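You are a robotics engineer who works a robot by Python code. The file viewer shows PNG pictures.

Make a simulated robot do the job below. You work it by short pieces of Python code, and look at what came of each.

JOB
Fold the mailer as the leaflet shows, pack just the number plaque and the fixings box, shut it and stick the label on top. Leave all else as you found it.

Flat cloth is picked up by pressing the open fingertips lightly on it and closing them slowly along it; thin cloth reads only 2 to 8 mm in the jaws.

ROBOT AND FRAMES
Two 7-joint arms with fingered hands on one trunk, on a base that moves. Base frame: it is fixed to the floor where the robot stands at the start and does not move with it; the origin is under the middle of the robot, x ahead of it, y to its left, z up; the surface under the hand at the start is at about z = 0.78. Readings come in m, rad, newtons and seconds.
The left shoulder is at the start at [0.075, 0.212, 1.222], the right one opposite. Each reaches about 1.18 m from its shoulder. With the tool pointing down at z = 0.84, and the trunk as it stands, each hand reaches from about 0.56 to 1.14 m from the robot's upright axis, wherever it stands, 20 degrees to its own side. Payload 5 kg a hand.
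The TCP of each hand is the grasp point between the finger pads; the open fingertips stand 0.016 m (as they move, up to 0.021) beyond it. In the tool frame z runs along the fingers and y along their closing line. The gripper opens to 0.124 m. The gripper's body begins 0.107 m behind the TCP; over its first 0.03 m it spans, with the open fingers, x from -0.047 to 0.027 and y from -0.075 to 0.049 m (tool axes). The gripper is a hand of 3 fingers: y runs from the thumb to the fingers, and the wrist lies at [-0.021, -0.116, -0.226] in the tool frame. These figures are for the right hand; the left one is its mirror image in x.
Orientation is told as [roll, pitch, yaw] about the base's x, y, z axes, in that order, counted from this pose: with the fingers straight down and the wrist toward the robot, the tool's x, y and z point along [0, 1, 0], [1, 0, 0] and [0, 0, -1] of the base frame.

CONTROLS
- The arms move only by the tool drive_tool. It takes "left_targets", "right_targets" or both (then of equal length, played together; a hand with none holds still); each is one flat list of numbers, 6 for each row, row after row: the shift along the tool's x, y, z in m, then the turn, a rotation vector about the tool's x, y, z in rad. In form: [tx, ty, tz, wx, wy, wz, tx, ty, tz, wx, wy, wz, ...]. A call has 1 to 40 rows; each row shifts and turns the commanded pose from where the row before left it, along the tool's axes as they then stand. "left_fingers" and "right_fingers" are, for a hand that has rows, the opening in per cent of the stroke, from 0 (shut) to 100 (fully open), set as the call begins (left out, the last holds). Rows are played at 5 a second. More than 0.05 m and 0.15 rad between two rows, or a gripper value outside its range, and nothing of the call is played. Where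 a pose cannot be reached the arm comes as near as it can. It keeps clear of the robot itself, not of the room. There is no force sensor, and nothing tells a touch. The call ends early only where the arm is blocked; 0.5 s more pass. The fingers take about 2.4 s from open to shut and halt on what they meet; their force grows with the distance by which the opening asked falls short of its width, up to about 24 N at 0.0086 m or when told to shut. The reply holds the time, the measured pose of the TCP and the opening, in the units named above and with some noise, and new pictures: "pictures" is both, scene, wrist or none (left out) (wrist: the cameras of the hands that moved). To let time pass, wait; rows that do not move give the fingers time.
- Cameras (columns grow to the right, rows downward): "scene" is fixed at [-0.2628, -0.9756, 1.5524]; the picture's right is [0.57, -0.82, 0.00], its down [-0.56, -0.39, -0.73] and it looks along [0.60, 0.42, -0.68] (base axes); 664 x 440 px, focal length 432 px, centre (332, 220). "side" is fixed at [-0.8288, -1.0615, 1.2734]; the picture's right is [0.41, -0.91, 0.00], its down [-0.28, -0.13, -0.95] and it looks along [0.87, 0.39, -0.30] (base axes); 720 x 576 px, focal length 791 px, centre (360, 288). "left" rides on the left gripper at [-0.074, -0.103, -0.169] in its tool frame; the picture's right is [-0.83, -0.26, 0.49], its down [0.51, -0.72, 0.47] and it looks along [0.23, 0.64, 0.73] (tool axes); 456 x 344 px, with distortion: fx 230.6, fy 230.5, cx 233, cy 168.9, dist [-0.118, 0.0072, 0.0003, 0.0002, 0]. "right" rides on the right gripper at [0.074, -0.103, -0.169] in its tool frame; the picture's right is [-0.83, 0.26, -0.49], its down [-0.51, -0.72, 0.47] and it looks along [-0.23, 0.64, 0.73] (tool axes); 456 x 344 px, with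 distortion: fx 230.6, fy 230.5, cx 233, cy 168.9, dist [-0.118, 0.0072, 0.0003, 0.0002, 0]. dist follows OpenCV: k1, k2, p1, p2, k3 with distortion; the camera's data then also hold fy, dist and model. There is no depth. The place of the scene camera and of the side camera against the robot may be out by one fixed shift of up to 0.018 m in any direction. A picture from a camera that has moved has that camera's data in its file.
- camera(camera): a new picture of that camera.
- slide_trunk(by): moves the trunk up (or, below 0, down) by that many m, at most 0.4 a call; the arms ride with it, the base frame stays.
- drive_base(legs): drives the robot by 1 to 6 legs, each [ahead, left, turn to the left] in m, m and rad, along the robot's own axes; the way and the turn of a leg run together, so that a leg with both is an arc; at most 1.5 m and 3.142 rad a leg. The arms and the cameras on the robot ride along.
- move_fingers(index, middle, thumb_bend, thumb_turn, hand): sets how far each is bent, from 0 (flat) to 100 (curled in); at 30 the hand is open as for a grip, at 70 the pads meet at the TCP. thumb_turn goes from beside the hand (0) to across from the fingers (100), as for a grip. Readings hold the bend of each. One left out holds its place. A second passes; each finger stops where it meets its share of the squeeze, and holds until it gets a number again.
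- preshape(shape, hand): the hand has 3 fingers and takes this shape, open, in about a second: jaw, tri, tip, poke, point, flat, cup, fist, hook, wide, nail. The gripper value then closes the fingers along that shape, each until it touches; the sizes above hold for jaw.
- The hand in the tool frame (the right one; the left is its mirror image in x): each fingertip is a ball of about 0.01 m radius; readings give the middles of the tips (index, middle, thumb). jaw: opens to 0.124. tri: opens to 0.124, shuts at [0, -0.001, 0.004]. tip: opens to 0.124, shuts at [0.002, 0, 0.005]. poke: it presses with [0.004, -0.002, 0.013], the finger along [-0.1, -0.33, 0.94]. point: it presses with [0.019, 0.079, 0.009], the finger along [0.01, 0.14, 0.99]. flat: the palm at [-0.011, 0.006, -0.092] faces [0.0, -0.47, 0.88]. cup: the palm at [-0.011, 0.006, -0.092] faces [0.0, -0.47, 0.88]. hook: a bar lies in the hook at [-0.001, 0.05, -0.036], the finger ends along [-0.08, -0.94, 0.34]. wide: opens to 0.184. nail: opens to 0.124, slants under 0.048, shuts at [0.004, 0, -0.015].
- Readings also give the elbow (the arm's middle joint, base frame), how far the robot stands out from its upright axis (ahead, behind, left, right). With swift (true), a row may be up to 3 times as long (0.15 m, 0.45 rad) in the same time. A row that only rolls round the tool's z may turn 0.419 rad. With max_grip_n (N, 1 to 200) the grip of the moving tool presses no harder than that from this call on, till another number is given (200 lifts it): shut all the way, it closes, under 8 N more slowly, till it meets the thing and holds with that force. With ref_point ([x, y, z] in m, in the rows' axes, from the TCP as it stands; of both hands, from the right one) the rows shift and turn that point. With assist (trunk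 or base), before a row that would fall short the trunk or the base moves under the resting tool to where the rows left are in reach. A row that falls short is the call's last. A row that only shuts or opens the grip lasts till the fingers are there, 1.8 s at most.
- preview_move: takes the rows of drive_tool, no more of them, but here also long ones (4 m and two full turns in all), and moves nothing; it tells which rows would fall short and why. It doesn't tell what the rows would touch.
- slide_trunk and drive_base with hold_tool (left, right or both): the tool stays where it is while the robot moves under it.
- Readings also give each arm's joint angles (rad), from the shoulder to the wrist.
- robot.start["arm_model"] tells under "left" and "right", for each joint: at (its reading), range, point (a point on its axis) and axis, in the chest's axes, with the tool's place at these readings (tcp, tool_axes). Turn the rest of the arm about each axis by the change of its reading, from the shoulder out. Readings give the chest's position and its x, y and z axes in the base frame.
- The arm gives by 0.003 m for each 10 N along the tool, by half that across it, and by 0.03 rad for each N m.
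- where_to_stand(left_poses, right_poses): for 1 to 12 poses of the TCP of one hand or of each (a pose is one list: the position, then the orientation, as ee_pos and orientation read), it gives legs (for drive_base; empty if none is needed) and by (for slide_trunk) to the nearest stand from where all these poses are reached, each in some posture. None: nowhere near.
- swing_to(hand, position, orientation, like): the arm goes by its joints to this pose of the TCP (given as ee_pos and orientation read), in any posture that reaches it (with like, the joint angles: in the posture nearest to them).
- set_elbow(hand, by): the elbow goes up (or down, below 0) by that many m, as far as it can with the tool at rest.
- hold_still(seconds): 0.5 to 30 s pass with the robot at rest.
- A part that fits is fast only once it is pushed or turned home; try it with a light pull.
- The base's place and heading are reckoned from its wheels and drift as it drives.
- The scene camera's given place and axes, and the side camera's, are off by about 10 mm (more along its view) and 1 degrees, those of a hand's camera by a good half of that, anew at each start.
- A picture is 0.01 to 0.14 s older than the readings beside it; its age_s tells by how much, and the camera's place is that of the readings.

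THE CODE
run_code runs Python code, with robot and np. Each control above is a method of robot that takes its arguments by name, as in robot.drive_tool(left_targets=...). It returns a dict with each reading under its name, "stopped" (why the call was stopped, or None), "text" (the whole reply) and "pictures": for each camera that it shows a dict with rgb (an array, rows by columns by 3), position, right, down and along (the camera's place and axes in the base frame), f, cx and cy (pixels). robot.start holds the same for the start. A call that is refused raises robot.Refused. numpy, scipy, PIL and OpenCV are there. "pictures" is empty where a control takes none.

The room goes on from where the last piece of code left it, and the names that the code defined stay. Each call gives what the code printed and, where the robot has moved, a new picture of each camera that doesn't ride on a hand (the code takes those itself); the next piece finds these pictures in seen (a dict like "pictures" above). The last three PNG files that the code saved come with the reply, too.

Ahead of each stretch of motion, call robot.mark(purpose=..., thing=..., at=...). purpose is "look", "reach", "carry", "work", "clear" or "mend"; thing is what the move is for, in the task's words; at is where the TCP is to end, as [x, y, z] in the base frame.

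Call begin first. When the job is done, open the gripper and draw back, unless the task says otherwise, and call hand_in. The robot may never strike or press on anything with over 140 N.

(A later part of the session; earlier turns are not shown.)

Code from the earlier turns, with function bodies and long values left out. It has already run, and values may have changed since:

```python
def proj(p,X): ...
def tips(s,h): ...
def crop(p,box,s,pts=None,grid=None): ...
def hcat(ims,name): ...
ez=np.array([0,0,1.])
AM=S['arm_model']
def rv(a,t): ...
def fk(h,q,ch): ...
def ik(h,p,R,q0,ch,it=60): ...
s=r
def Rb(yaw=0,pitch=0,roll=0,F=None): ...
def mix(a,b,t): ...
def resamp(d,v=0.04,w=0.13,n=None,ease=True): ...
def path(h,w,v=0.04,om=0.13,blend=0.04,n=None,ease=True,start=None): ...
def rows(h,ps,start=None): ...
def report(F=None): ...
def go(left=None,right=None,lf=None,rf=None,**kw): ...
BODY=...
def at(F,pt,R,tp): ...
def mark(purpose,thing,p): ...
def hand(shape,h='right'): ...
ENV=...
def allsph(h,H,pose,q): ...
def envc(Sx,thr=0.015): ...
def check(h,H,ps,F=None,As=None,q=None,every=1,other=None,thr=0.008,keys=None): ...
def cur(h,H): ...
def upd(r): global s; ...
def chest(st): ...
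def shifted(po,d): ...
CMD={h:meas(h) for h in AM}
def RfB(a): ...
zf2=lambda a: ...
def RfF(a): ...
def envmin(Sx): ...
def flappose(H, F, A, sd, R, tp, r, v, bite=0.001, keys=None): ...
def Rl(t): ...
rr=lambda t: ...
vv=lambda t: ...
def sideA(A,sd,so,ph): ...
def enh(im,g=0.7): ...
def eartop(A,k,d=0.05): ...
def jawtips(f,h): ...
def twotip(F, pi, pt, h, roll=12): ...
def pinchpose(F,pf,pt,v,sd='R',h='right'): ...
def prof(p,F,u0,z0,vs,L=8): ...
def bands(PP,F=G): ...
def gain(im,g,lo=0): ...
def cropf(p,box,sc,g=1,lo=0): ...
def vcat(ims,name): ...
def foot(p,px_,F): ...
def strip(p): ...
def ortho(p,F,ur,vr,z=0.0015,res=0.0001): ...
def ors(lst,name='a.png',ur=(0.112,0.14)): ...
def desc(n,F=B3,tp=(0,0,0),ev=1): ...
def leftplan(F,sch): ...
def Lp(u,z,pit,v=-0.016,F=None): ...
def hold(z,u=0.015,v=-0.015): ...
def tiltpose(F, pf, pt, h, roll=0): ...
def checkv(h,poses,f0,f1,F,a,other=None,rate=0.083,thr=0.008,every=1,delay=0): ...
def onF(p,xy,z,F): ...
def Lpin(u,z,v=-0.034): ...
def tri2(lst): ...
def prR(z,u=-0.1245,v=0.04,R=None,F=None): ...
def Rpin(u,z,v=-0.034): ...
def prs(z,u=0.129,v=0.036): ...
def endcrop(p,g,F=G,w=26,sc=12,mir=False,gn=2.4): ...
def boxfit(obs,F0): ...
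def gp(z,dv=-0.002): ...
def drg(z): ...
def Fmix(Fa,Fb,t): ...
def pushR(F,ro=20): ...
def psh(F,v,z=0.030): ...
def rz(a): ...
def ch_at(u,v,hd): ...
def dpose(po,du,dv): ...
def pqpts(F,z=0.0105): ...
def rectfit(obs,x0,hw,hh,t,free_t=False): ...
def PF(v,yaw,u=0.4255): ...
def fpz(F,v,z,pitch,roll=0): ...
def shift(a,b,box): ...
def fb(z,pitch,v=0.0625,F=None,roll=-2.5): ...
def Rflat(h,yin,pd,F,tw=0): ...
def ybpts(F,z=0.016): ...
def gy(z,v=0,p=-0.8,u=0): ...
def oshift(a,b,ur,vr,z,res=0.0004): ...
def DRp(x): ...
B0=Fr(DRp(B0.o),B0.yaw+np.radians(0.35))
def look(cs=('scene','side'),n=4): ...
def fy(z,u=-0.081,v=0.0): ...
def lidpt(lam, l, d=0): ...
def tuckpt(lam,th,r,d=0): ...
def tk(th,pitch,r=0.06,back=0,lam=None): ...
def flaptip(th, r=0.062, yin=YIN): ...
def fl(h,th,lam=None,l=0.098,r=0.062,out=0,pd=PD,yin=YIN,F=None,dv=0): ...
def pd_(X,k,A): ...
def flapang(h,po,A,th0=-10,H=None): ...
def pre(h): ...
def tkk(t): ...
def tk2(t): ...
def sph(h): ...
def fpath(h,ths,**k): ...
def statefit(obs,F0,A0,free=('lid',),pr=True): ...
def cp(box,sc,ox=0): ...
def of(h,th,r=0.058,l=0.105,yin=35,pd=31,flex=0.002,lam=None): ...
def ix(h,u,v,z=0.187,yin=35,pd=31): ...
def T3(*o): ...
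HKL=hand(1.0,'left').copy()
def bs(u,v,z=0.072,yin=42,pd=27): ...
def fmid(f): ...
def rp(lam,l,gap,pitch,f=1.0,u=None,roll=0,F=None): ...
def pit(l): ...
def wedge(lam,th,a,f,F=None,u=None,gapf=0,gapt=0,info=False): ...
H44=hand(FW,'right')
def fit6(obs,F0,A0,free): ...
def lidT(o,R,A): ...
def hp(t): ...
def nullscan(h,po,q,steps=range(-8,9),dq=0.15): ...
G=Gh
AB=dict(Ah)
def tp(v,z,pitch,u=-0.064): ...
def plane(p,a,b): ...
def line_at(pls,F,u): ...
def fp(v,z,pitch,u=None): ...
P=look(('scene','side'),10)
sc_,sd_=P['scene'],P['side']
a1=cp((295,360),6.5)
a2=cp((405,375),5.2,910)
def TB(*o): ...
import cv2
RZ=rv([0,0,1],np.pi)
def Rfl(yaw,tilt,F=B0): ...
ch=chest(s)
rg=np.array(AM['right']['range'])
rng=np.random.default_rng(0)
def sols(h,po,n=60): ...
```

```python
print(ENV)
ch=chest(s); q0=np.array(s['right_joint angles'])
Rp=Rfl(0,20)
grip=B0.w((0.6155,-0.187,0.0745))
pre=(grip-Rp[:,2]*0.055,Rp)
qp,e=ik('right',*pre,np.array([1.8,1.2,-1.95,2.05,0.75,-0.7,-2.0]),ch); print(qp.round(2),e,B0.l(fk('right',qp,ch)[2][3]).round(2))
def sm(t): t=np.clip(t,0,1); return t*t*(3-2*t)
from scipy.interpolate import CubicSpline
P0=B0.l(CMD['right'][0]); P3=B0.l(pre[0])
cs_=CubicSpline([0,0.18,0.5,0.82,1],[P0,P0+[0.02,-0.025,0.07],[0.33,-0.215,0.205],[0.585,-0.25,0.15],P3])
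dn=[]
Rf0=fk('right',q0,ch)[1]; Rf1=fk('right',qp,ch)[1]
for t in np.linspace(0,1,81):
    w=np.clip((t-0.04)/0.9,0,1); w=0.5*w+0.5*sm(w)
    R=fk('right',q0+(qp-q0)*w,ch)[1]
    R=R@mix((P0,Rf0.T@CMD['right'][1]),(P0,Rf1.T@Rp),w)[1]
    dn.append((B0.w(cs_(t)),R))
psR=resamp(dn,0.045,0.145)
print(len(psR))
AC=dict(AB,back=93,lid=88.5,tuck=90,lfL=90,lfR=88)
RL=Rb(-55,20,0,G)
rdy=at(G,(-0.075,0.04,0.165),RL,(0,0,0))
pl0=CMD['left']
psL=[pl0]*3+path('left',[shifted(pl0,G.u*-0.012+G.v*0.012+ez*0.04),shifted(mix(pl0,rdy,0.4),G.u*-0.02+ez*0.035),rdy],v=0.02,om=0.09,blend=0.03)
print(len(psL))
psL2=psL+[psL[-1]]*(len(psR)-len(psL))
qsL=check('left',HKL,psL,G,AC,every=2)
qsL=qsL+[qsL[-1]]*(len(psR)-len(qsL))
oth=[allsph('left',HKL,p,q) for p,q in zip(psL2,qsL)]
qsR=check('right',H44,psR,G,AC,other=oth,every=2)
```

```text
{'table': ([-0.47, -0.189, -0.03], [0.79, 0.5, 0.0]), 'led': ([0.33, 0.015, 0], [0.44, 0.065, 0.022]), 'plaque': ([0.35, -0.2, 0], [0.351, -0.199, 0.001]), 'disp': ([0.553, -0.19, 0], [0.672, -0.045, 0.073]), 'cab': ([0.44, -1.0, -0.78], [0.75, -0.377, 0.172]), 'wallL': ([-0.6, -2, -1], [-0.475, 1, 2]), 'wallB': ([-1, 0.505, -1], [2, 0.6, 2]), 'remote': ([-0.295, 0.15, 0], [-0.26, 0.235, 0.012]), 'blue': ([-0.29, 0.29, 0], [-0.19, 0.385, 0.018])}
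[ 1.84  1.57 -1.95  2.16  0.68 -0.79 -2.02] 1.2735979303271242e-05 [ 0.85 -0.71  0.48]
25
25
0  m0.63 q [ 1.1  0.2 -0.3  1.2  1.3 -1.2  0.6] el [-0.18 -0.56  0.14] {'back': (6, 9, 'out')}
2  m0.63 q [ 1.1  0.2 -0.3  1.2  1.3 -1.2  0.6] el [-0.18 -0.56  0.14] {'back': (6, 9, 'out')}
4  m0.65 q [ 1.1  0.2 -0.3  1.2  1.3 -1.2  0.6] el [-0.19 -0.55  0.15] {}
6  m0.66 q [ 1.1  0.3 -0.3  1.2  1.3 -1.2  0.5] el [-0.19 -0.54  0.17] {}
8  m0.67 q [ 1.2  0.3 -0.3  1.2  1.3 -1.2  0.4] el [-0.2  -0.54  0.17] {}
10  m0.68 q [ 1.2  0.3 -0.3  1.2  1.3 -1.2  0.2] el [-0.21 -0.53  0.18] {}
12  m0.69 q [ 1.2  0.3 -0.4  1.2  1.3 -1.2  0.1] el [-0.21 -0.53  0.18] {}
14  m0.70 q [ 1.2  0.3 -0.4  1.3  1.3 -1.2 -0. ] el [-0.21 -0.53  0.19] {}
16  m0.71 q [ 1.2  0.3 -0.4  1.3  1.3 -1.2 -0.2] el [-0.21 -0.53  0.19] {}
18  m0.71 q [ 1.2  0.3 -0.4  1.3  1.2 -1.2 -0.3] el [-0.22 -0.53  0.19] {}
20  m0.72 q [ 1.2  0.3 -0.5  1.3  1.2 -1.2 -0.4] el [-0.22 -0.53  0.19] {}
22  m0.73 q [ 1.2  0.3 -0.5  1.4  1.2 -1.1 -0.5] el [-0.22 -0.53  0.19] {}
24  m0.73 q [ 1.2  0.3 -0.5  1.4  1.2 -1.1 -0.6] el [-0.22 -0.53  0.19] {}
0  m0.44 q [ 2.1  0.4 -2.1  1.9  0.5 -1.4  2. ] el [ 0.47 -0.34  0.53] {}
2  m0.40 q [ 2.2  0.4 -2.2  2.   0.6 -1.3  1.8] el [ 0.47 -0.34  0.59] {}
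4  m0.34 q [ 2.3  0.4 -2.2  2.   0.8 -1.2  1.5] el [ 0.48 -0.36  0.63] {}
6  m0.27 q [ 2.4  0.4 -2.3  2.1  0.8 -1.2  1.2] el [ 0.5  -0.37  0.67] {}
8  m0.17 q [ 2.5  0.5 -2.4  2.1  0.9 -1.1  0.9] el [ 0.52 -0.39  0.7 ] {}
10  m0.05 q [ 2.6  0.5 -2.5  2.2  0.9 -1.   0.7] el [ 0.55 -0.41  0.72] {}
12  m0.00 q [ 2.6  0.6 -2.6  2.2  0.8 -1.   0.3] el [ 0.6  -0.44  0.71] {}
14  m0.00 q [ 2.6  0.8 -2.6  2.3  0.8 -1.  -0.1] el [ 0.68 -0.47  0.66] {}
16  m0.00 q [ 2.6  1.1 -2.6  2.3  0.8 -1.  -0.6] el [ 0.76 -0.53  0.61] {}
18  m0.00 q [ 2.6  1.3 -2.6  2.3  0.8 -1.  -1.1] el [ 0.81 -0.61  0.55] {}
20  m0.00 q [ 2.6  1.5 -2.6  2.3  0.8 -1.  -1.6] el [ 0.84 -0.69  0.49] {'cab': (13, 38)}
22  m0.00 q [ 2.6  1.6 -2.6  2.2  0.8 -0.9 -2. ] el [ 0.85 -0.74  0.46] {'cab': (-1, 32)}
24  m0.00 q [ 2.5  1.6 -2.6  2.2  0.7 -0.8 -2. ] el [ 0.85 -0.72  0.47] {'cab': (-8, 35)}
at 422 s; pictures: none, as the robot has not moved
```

```python
Rp=Rfl(0,24)
pre=(B0.w((0.590,-0.218,0.088)),Rp)
qp,e=ik('right',*pre,np.array([1.8,1.2,-1.95,2.05,0.75,-0.7,-2.0]),ch); print(qp.round(2),e,B0.l(fk('right',qp,ch)[2][3]).round(2))
P3=B0.l(pre[0])
cs_=CubicSpline([0,0.18,0.5,0.82,1],[P0,P0+[0.02,-0.018,0.065],[0.30,-0.19,0.19],[0.525,-0.212,0.135],P3])
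dn=[]; Rf1=fk('right',qp,ch)[1]
for t in np.linspace(0,1,81):
    w=np.clip((t-0.04)/0.86,0,1); w=0.5*w+0.5*sm(w)
    R=fk('right',q0+(qp-q0)*w,ch)[1]
    R=R@mix((P0,Rf0.T@CMD['right'][1]),(P0,Rf1.T@Rp),w)[1]
    dn.append((B0.w(cs_(t)),R))
psR=resamp(dn,0.04,0.145); print(len(psR))
psL2=(psL+[psL[-1]]*10)[:len(psR)]
oth=[allsph('left',HKL,p,q) for p,q in zip(psL2,qsL+[qsL[-1]]*10)]
envc.__defaults__=(0.03,)
qsR=check('right',H44,psR,G,AC,other=oth,every=2,thr=0.015)
envc.__defaults__=(0.015,)
sv=dict(CMD)
r=robot.preview_move(right_targets=rows('right',psR),left_targets=rows('left',psL2)); print(r['text'][:1500]); CMD.update(sv)
```

```text
[ 1.88  1.48 -1.96  2.12  0.8  -0.86 -2.05] 1.0289268106925065e-06 [ 0.84 -0.67  0.47]
25
0  m0.43 q [ 2.1  0.4 -2.1  1.9  0.5 -1.4  2. ] el [ 0.47 -0.34  0.53] {}
2  m0.40 q [ 2.2  0.4 -2.2  2.   0.6 -1.3  1.8] el [ 0.46 -0.34  0.59] {}
4  m0.34 q [ 2.3  0.4 -2.2  2.   0.8 -1.2  1.5] el [ 0.47 -0.35  0.63] {}
6  m0.27 q [ 2.4  0.4 -2.3  2.   0.9 -1.2  1.2] el [ 0.48 -0.37  0.66] {}
8  m0.18 q [ 2.5  0.4 -2.4  2.   0.9 -1.1  0.9] el [ 0.49 -0.38  0.69] {}
10  m0.09 q [ 2.6  0.4 -2.5  2.1  0.9 -1.   0.6] el [ 0.5  -0.39  0.71] {}
12  m0.00 q [ 2.6  0.5 -2.6  2.1  0.9 -0.9  0.3] el [ 0.53 -0.41  0.72] {}
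14  m0.00 q [ 2.6  0.6 -2.6  2.2  0.9 -0.9 -0.1] el [ 0.59 -0.42  0.69] {}
16  m0.00 q [ 2.6  0.8 -2.6  2.2  0.9 -0.9 -0.5] el [ 0.66 -0.45  0.66] {}
18  m0.00 q [ 2.5  1.  -2.6  2.2  0.8 -0.9 -0.9] el [ 0.73 -0.5   0.61] {}
20  m0.00 q [ 2.5  1.2 -2.6  2.2  0.8 -0.9 -1.4] el [ 0.79 -0.57  0.57] {}
22  m0.00 q [ 2.5  1.4 -2.6  2.2  0.8 -0.9 -1.9] el [ 0.83 -0.63  0.52] {'disp': (27, 19)}
24  m0.00 q [ 2.4  1.4 -2.6  2.1  0.8 -0.8 -2. ] el [ 0.83 -0.66  0.5 ] {'disp': (29, 9), 'cab': (18, 44)}
every row is in reach
left fingertips at the last pose, as now bent (base frame): [[0.349, -0.499, 0.961], [0.374, -0.503, 0.964], [0.307, -0.482, 1.022]]
right fingertips at the last pose, as now bent (base frame): [[-0.109, -0.776, 0.832], [-0.098, -0.756, 0.832], [-0.081, -0.785, 0.9]]
at 422 s; pictures: scene, side
```

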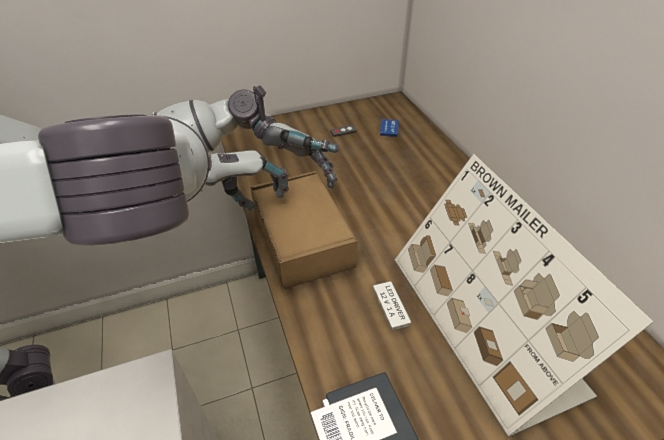

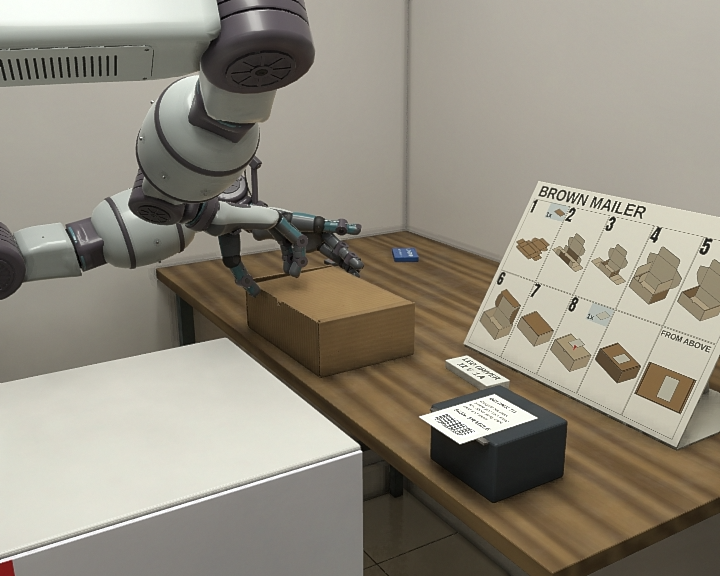

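```python
print(onF(sd_,(222,338),0.172,B0),onF(sd_,(362,452),0.172,B0),onF(sc_,(170,350),0.172,B0))
cl_=[envc(allsph('right',H44,p,q),0.03) for p,q in zip(psR,qsR)]; print([(i,c) for i,c in enumerate(cl_) if c])
if all(v[0]>10 for c in cl_ for v in c.values()):
    mark('reach','label',pre[0])
    go(right=psR,left=psL2,rf=36)
    report(B0)
    P=look(('scene','side','left','right'),4)
    hcat([cropf(P['left'],(0,0,456,344),2,1.0),cropf(P['right'],(0,0,456,344),2,1.0)],'b.png')
```

```text
[ 0.4484 -0.3822  0.172 ] [ 0.7555 -0.3816  0.172 ] [ 0.4484 -0.3774  0.172 ]
[(22, {'disp': (27, 19)}), (23, {'disp': (28, 9), 'cab': (24, 35)}), (24, {'disp': (29, 9), 'cab': (18, 44)})]
left tcp [ 0.0562 -0.0324  0.1623] err [ 0.5  0.  -2.7] rot [-0.002  0.002  0.007] w 0.0611 elbow [-0.22 -0.53  0.2 ] q [1.21, 0.328, -0.527, 1.389, 1.19, -1.119, -0.616]
   tips [[0.1137, -0.0013, 0.1793], [0.1019, 0.0217, 0.1813], [0.1219, -0.0454, 0.2403]] [32.0, 30.0, 34.0, 18.0]
right tcp [ 0.5886 -0.2174  0.0873] err [-1.4  0.6 -0.7] rot [ 0.     0.002 -0.003] w 0.0431 elbow [ 0.84 -0.67  0.48] q [2.053, 1.468, -2.152, 2.115, 0.789, -0.84, -2.021]
   tips [[0.5963, -0.2256, 0.0557], [0.5733, -0.2253, 0.057], [0.588, -0.1999, 0.1162]] [56.0, 56.0, 57.0, 100.0]
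at 428 s; pictures: scene, side, b.png
```

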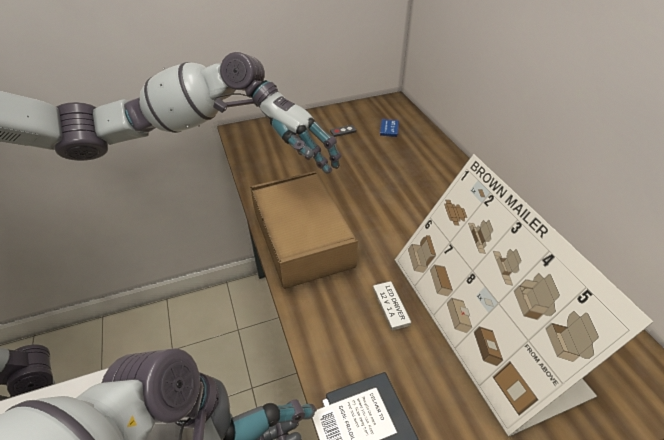

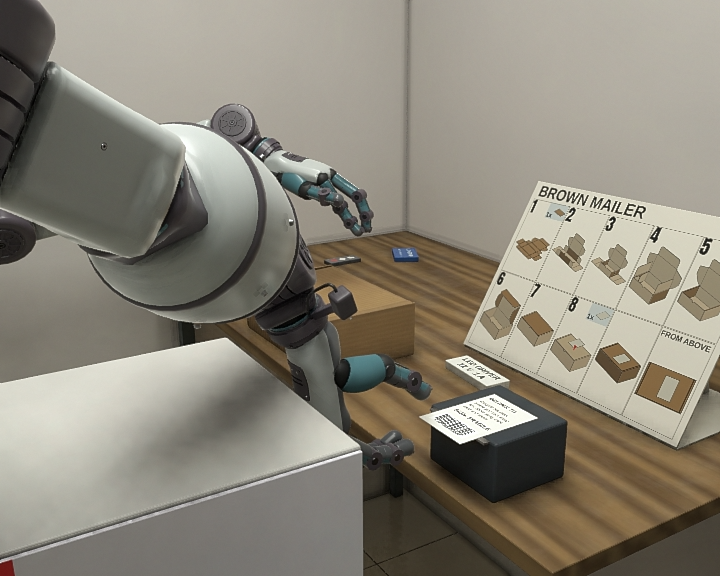

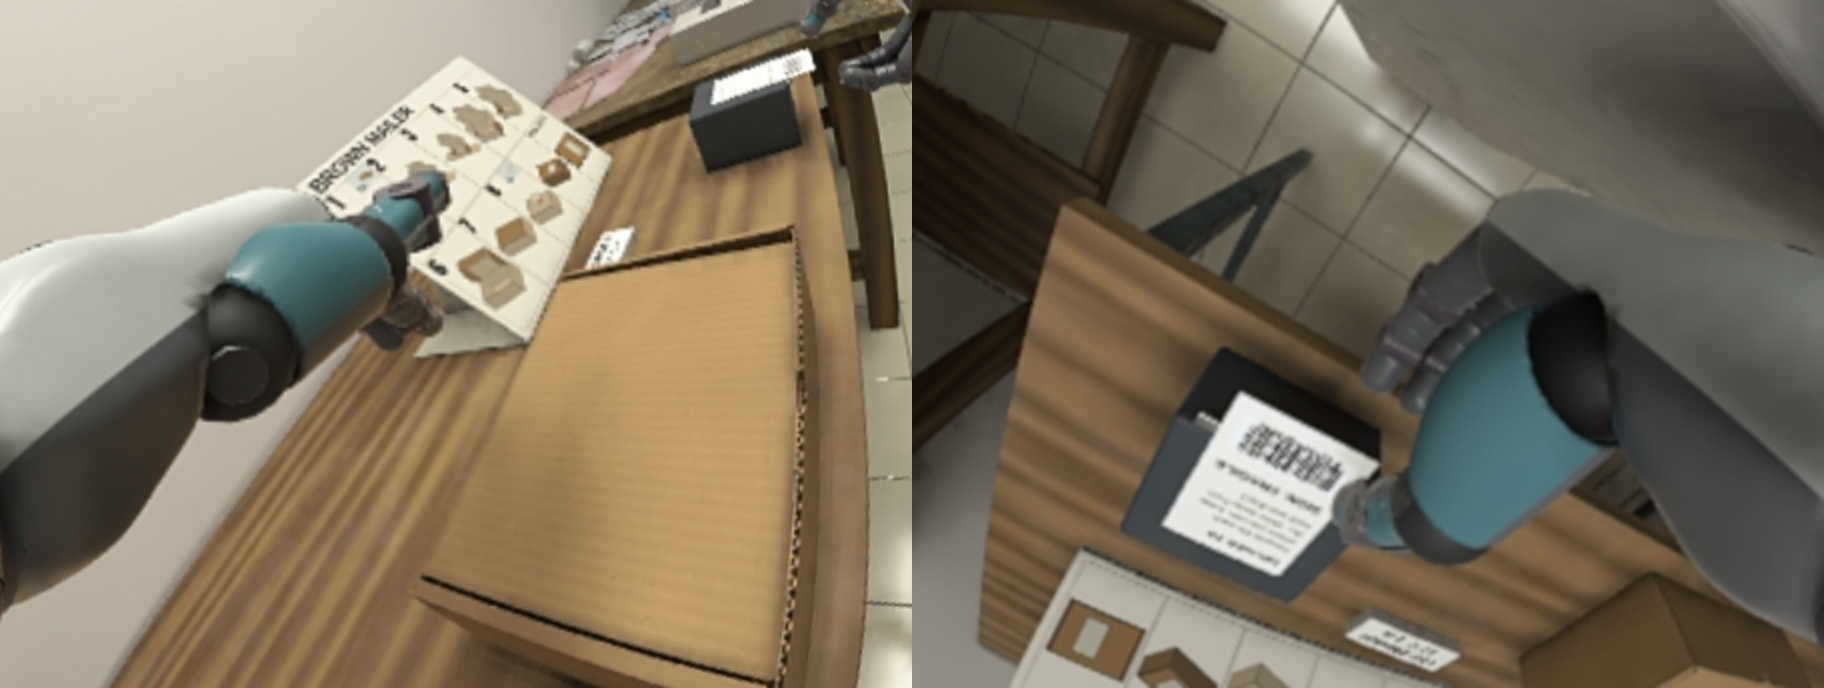

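```python
R_,sd_,sc_,L_=P['right'],P['side'],P['scene'],P['left']
T_=np.array(tips(s,'right'))
hcat([crop(R_,(100,160,270,310),5.5,T_),crop(sd_,(350,360,550,480),4.6,T_)],'a.png')
hcat([crop(L_,(330,0,456,90),7,T_),crop(sc_,(250,365,420,440),5.4,T_)],'b.png')
```

```text
at 428 s; pictures: a.png, b.png
```

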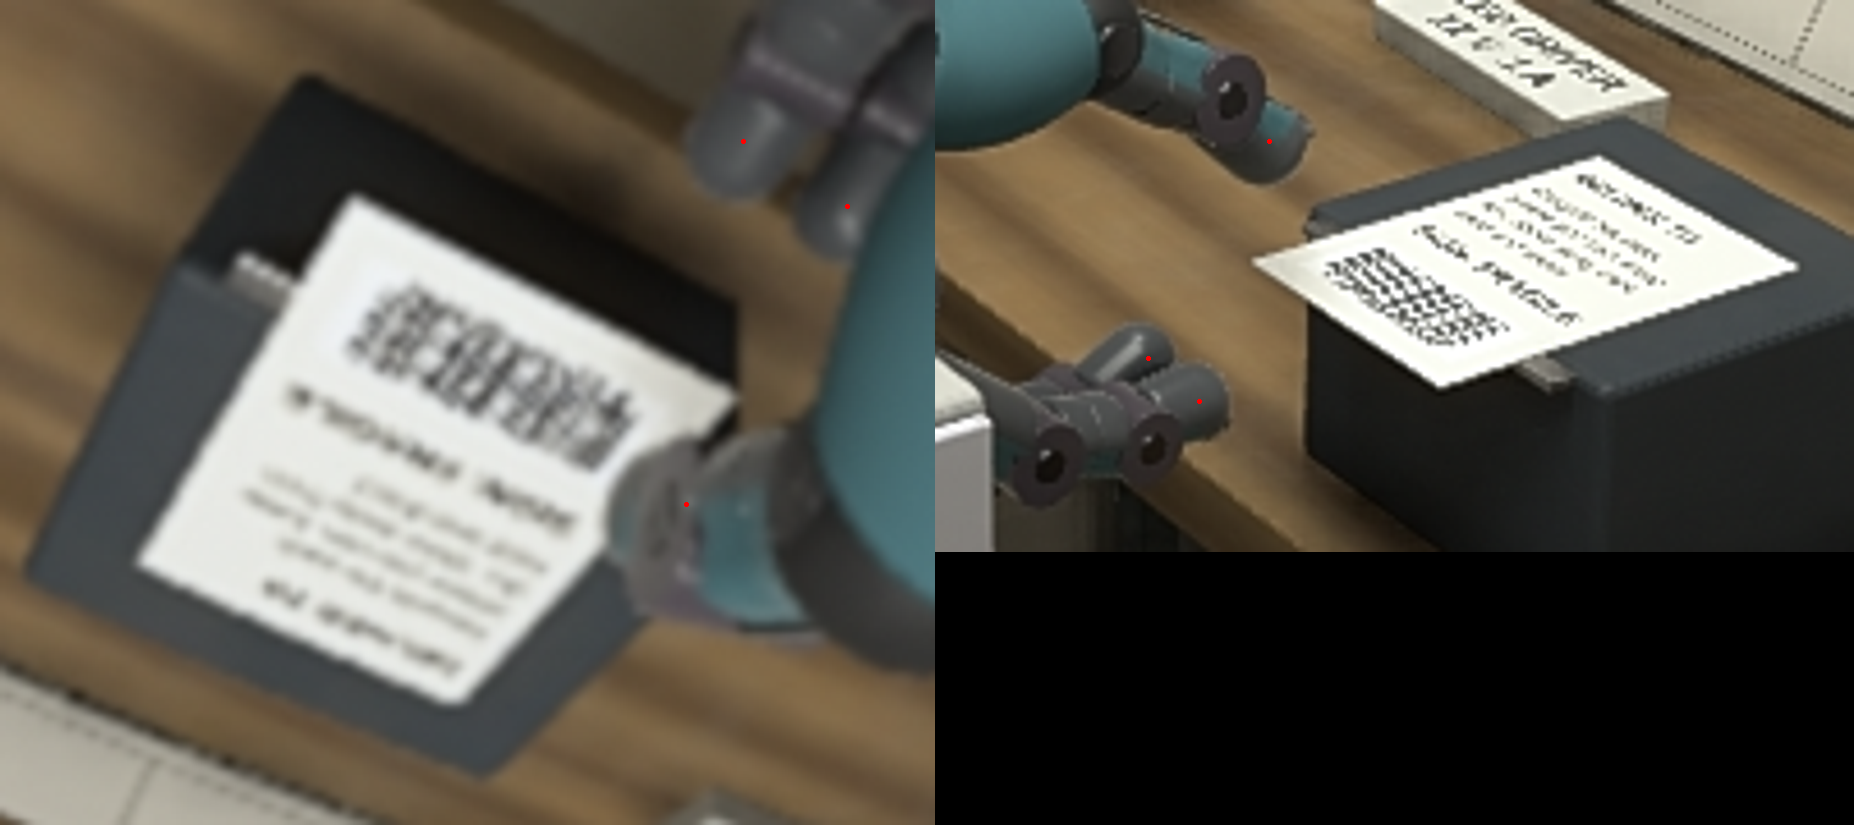

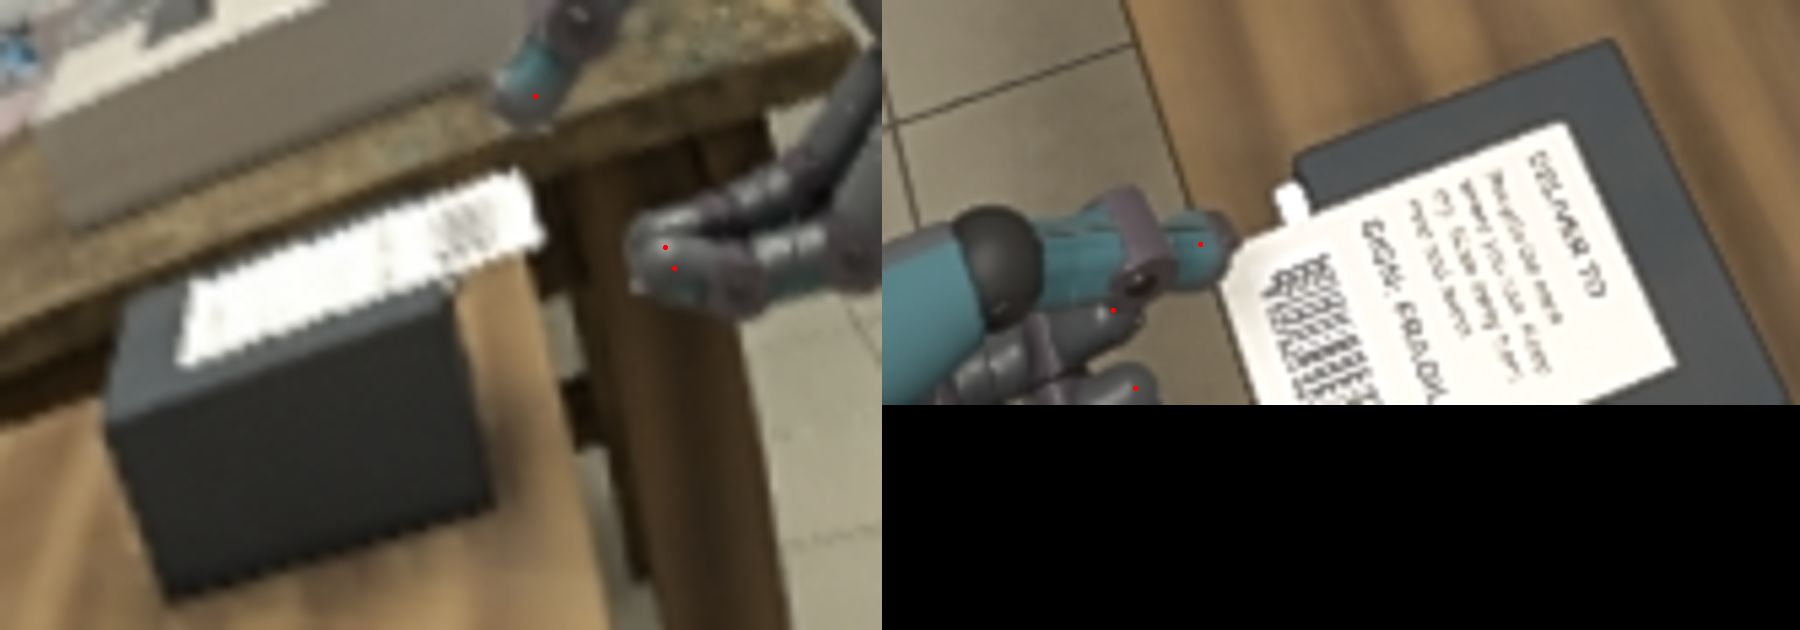

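```python
b1=cp((100,160),5.5); b2=cp((350,360),4.6,935)
for n,x,y in [('FL',(740,397),(1251,263)),('FR',(352,193),(1441,390)),('BR',(135,563),(1801,267)),('BL',(458,709),(1598,155))]:
    X=TB((R_,b1(*x)),(sd_,b2(*y))); print(n,X,(proj(R_,B0.w(X))-b1(*x)).round(1),(proj(sd_,B0.w(X))-b2(*y)).round(1),onF(R_,b1(*x),0.0755,B0))
print('bar',onF(R_,b1(242,250),0.073,B0),onF(R_,b1(300,280),0.073,B0))
Hs=hand(0.0); 
gp=(B0.w((0.6155,-0.1845,0.0755)),Rp)
print(B0.l(gp[0]+Hs[[9,19,29],:3]@Rp.T).round(4))
```

```text
FL [ 0.5746 -0.1941  0.0774] [ 1.2 -1.4] [ 1.3 -0.8] [ 0.5736 -0.1904  0.0755]
FR [ 0.6516 -0.1939  0.0773] [ 1.1 -1.3] [ 1.1 -0.9] [ 0.6518 -0.1905  0.0755]
BR [ 0.6512 -0.0808  0.0785] [ 0.3 -0.6] [ 0.3 -0.5] [ 0.651  -0.0751  0.0755]
BL [ 0.5752 -0.0822  0.0798] [ 0.3 -0.9] [ 0.5 -0.8] [ 0.5725 -0.074   0.0755]
bar [ 0.6629 -0.1658  0.073 ] [ 0.6515 -0.1659  0.073 ]
[[ 0.5995 -0.184   0.0643]
 [ 0.6235 -0.184   0.0643]
 [ 0.6155 -0.1764  0.0839]]
at 428 s; pictures: none, as the robot has not moved
```

```python
gp=(B0.w((0.6165,-0.1830,0.0785)),Rp)
ps=path('right',[gp],n=4)
_=check('right',hand(0.36),ps)
mark('reach','label',gp[0])
go(right=ps)
report(B0)
go(right=[gp],rf=0,max_grip_n=12)
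report(B0)
P=look(('scene','side','left','right'),3)
R_,sd_,sc_,L_=P['right'],P['side'],P['scene'],P['left']
hcat([crop(R_,(100,130,300,310),4.6),crop(sd_,(380,360,580,480),4.6)],'a.png')
hcat([crop(L_,(330,0,456,90),7),crop(sc_,(250,365,420,440),5.4)],'b.png')
```

```text
0  m0.41 q [ 2.1  1.5 -2.2  2.1  0.8 -0.8 -2. ] el [ 0.84 -0.67  0.48] {}
1  m0.41 q [ 2.1  1.5 -2.2  2.1  0.8 -0.8 -2.1] el [ 0.83 -0.66  0.48] {'disp': (7, 9)}
2  m0.41 q [ 2.1  1.4 -2.2  2.   0.9 -0.8 -2.1] el [ 0.83 -0.66  0.48] {'disp': (-3, 9)}
3  m0.41 q [ 2.1  1.4 -2.2  2.   0.9 -0.8 -2.1] el [ 0.83 -0.65  0.48] {'disp': (-8, 9)}
left tcp [ 0.0563 -0.0324  0.1622] err [ 0.7 -0.  -2.8] rot [-0.004  0.004  0.007] w 0.0611 elbow [-0.22 -0.53  0.2 ] q [1.21, 0.328, -0.527, 1.389, 1.19, -1.119, -0.616]
   tips [[0.1138, -0.0013, 0.1791], [0.102, 0.0217, 0.1811], [0.1221, -0.0453, 0.2402]] [32.0, 30.0, 34.0, 18.0]
right tcp [ 0.6152 -0.1811  0.0776] err [-1.3  1.9 -0.9] rot [ 0.     0.003 -0.005] w 0.0431 elbow [ 0.83 -0.65  0.48] q [2.039, 1.433, -2.138, 2.0, 0.859, -0.775, -2.1]
   tips [[0.6229, -0.1894, 0.046], [0.5999, -0.1891, 0.0473], [0.6147, -0.1636, 0.1065]] [56.0, 56.0, 57.0, 100.0]
left tcp [ 0.0562 -0.0325  0.1622] err [ 0.6 -0.1 -2.8] rot [-0.004  0.004  0.007] w 0.0611 elbow [-0.22 -0.53  0.2 ] q [1.21, 0.328, -0.527, 1.389, 1.19, -1.119, -0.616]
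   tips [[0.1138, -0.0014, 0.1791], [0.102, 0.0217, 0.1811], [0.122, -0.0453, 0.2402]] [32.0, 30.0, 34.0, 18.0]
right tcp [ 0.6154 -0.1811  0.078 ] err [-1.1  1.9 -0.5] rot [ 0.001  0.002 -0.003] w 0.0002 elbow [ 0.83 -0.65  0.48] q [2.039, 1.435, -2.138, 2.002, 0.855, -0.777, -2.098]
   tips [[0.6237, -0.1799, 0.0675], [0.5999, -0.1801, 0.0683], [0.615, -0.1754, 0.0837]] [70.0, 70.0, 70.0, 100.0]
at 431 s; pictures: scene, side, a.png, b.png
```

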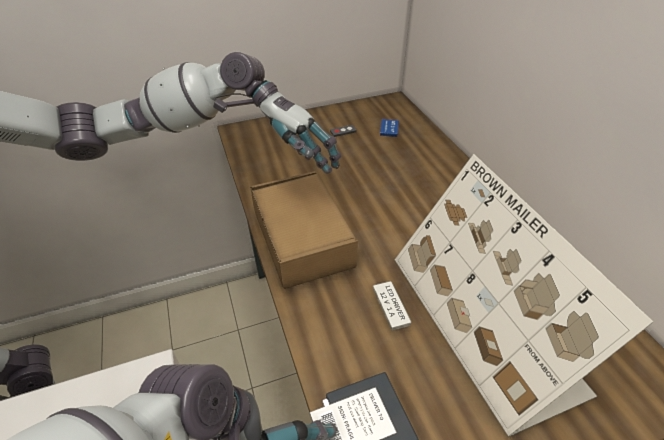

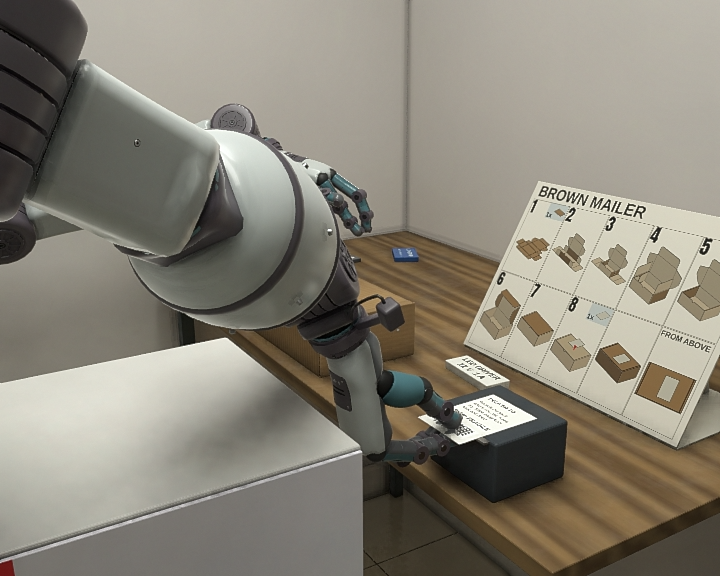

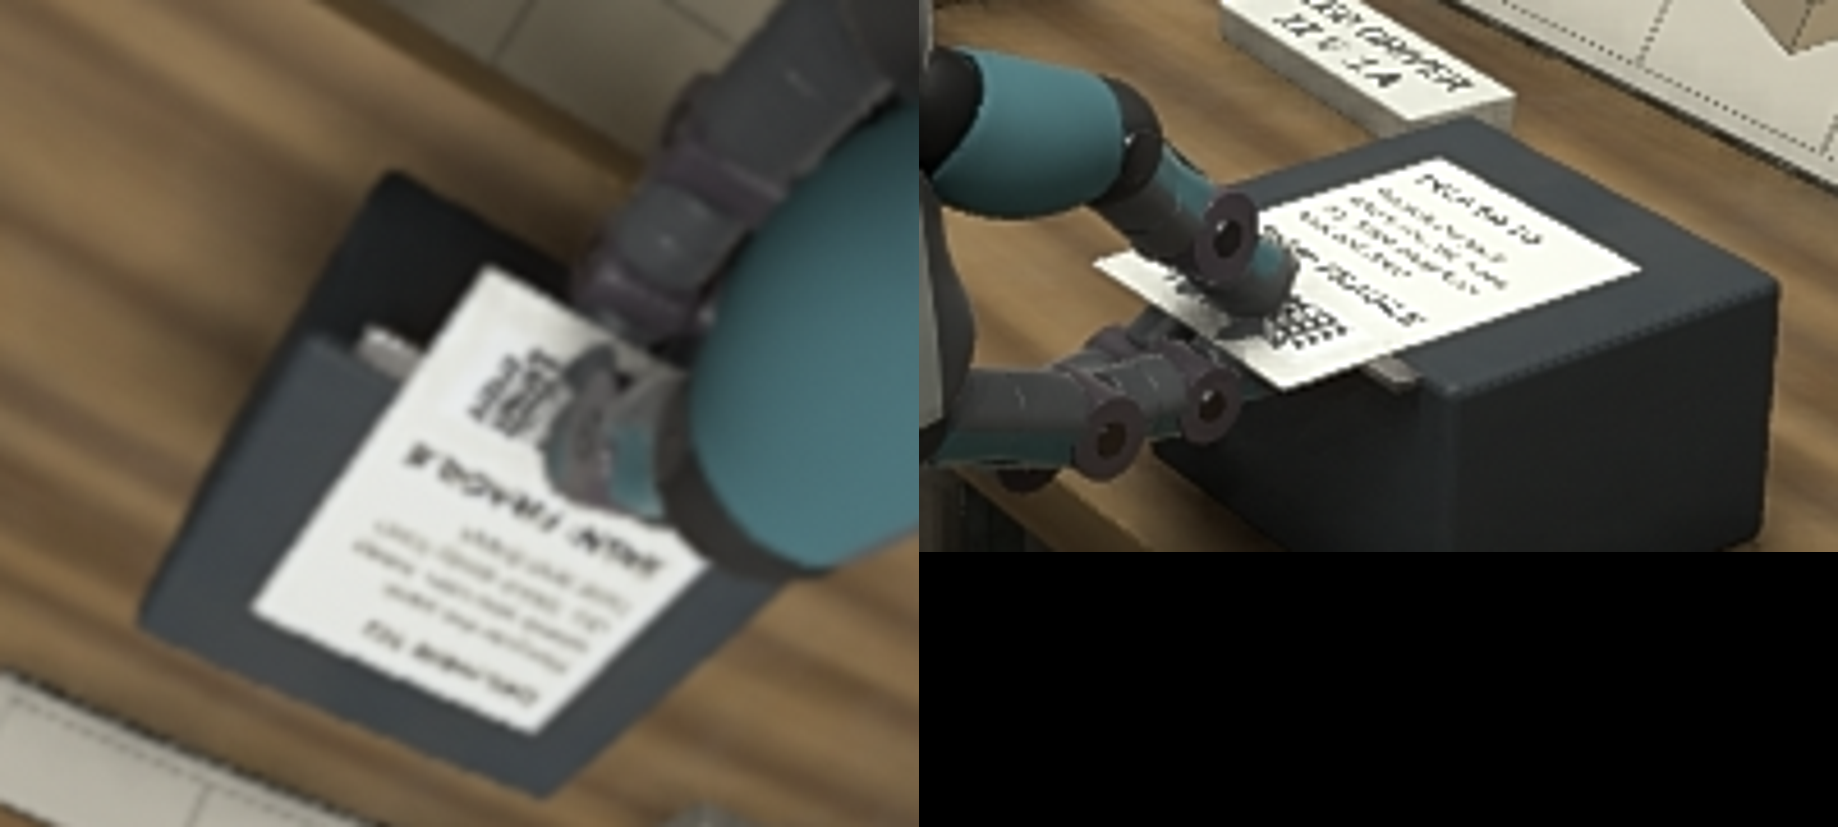

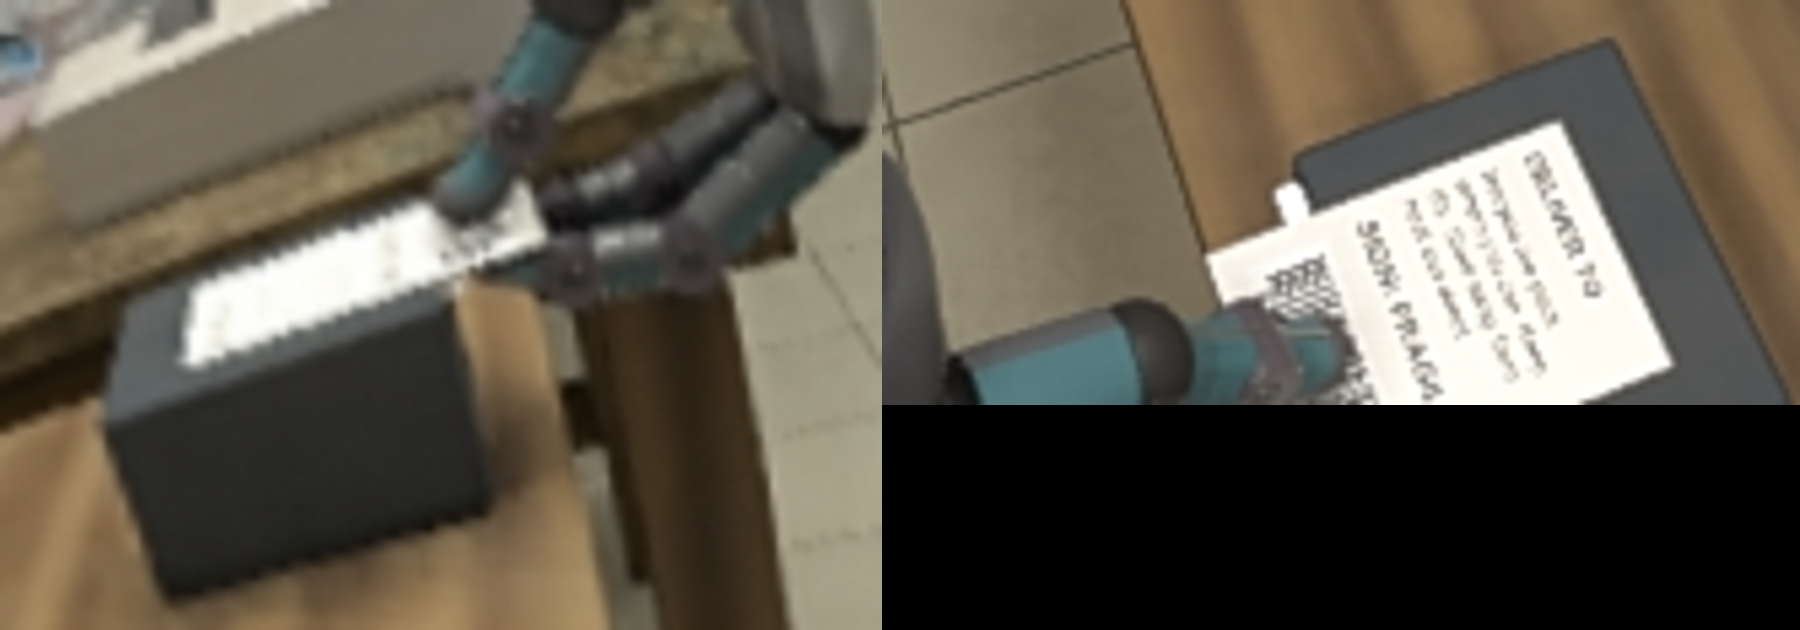

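```python
p1=(B0.w((0.6165,-0.181,0.1085)),Rp)
mark('carry','label',p1[0])
go(right=path('right',[p1],n=5))
report(B0)
P=look(('scene','side','left','right'),3)
R_,sd_,sc_,L_=P['right'],P['side'],P['scene'],P['left']
hcat([crop(R_,(100,130,300,310),4.6),crop(sd_,(380,340,580,510),4.6)],'a.png')
hcat([crop(L_,(330,0,456,90),7),crop(sc_,(250,365,420,440),5.4)],'b.png')
```

```text
left tcp [ 0.0563 -0.0324  0.162 ] err [ 0.7 -0.  -3. ] rot [-0.004  0.004  0.007] w 0.0611 elbow [-0.22 -0.53  0.2 ] q [1.21, 0.328, -0.527, 1.388, 1.192, -1.119, -0.616]
   tips [[0.1138, -0.0013, 0.1789], [0.102, 0.0217, 0.1809], [0.1221, -0.0453, 0.24]] [32.0, 30.0, 34.0, 18.0]
right tcp [ 0.6184 -0.1801  0.1086] err [1.9 0.9 0.1] rot [ 0.     0.002 -0.003] w 0.0002 elbow [ 0.84 -0.66  0.49] q [2.07, 1.463, -2.1, 2.026, 0.92, -0.829, -2.161]
   tips [[0.6271, -0.1797, 0.099], [0.6022, -0.1785, 0.0994], [0.618, -0.1744, 0.1143]] [70.0, 70.0, 70.0, 100.0]
at 433 s; pictures: scene, side, a.png, b.png
```

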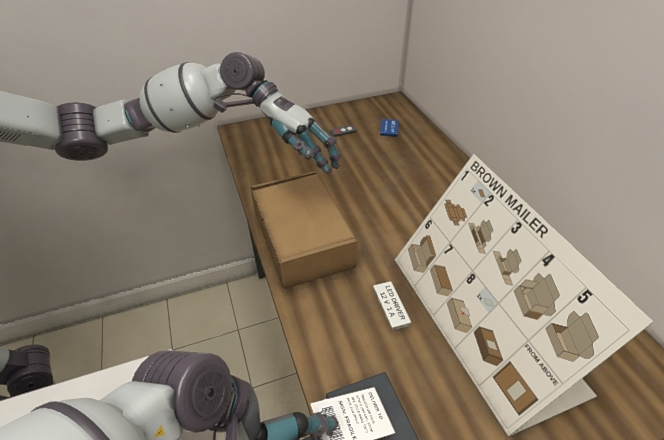

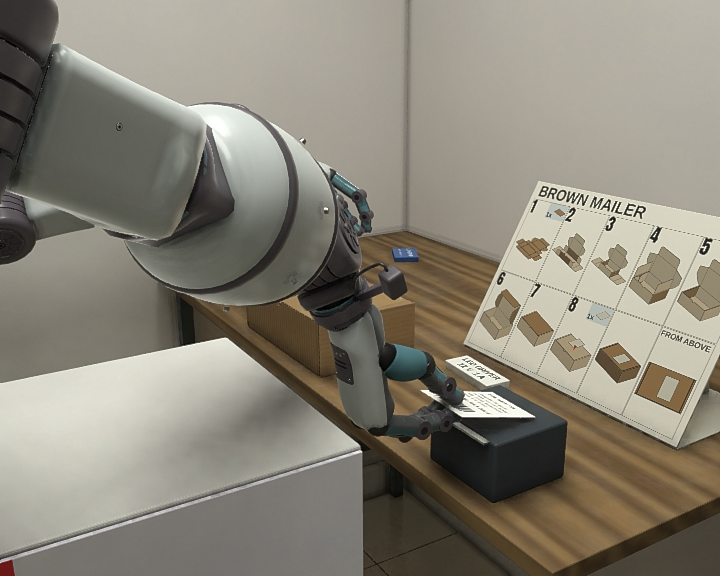

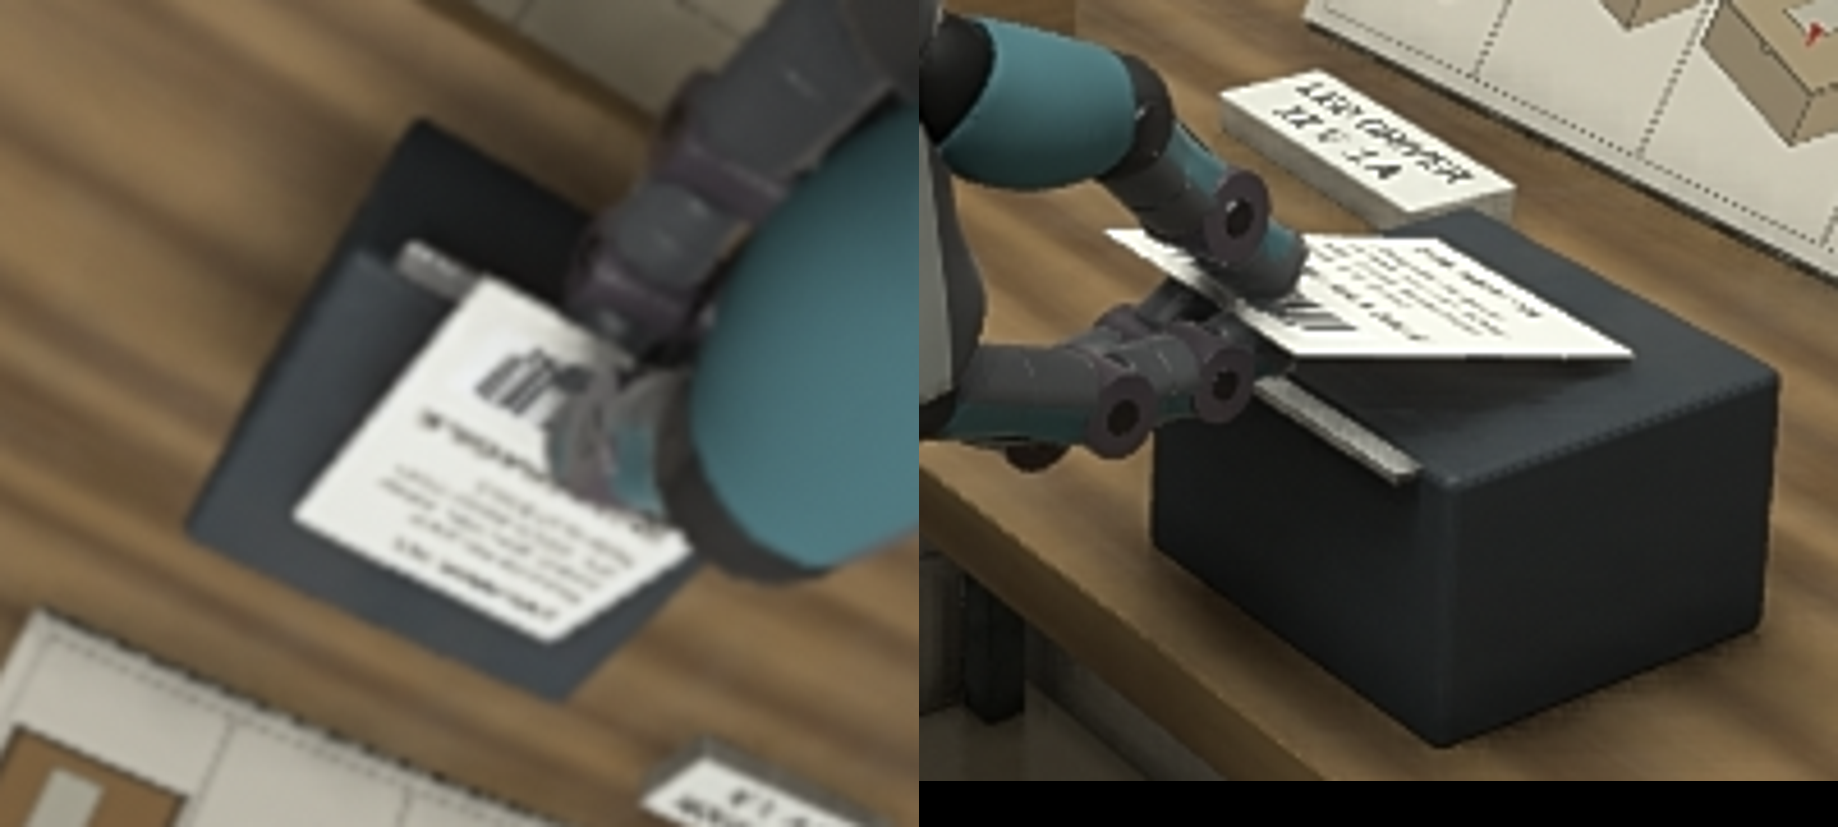

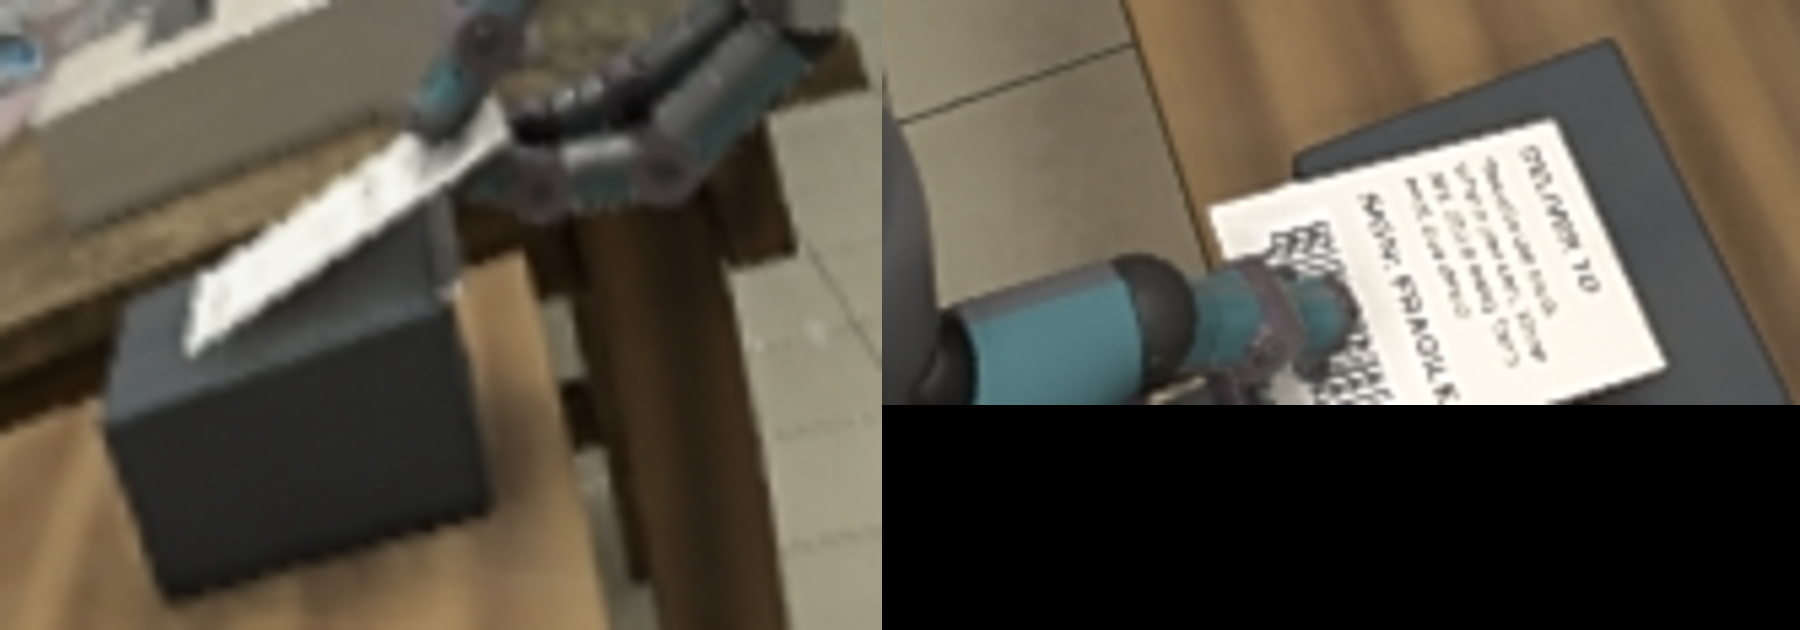

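```python
mark('reach','label',CMD['left'][0])
upd(robot.preshape(shape='poke',hand='left'))
print(s['left_fingertips'],s['left_bend'],G.l(tips(s,'left')).round(4))
hv=(G.w((0.022,-0.047,0.172)),Rfl(0,23,G))
ps=path('right',[(B0.w((0.605,-0.178,0.175)),Rp),(B0.w((0.33,-0.145,0.19)),mix(p1,hv,0.6)[1]),hv],v=0.035,blend=0.05)
print(len(ps))
HPL=np.vstack([np.c_[np.array(s['left_fingertips']),np.full(3,0.012)],HKL[30:]])
qs=check('right',hand(0.0),ps,G,AC,other=cur('left',HPL),every=3)
sv=dict(CMD); print(robot.preview_move(right_targets=rows('right',ps))['text'][:200])
```

```text
[[-0.004, 0.0047, 0.0051], [0.0128, -0.0044, -0.0555], [-0.0145, -0.0008, -0.0443]] [70.0, 92.0, 100.0, 92.0] [[-0.0673  0.0401  0.1589]
 [-0.1008  0.037   0.2128]
 [-0.0792  0.0189  0.2035]]
16
0  m0.47 q [ 2.1  1.5 -2.1  2.   1.  -0.9 -2.2] el [ 0.84 -0.67  0.49] {}
3  m0.39 q [ 2.1  1.4 -2.   2.1  1.  -1.  -2.1] el [ 0.82 -0.63  0.5 ] {}
6  m0.37 q [ 2.1  1.2 -2.   2.1  0.9 -1.1 -1.8] el [ 0.78 -0.54  0.51] {}
9  m0.40 q [ 2.1  1.  -2.   2.1  0.9 -1.2 -1.7] el [ 0.71 -0.46  0.52] {}
12  m0.50 q [ 2.1  0.7 -1.9  2.   0.9 -1.2 -1.6] el [ 0.62 -0.39  0.51] {}
15  m0.61 q [ 2.   0.6 -1.9  1.9  1.  -1.2 -1.5] el [ 0.55 -0.36  0.5 ] {}
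every row is in reach
right fingertips at the last pose, as now bent (base frame): [[0.225, -0.477, 0.942], [0.237, -0.457, 0.942], [0.234, -0.472, 0.957]]
at 433 s; pictures: scene, side
```

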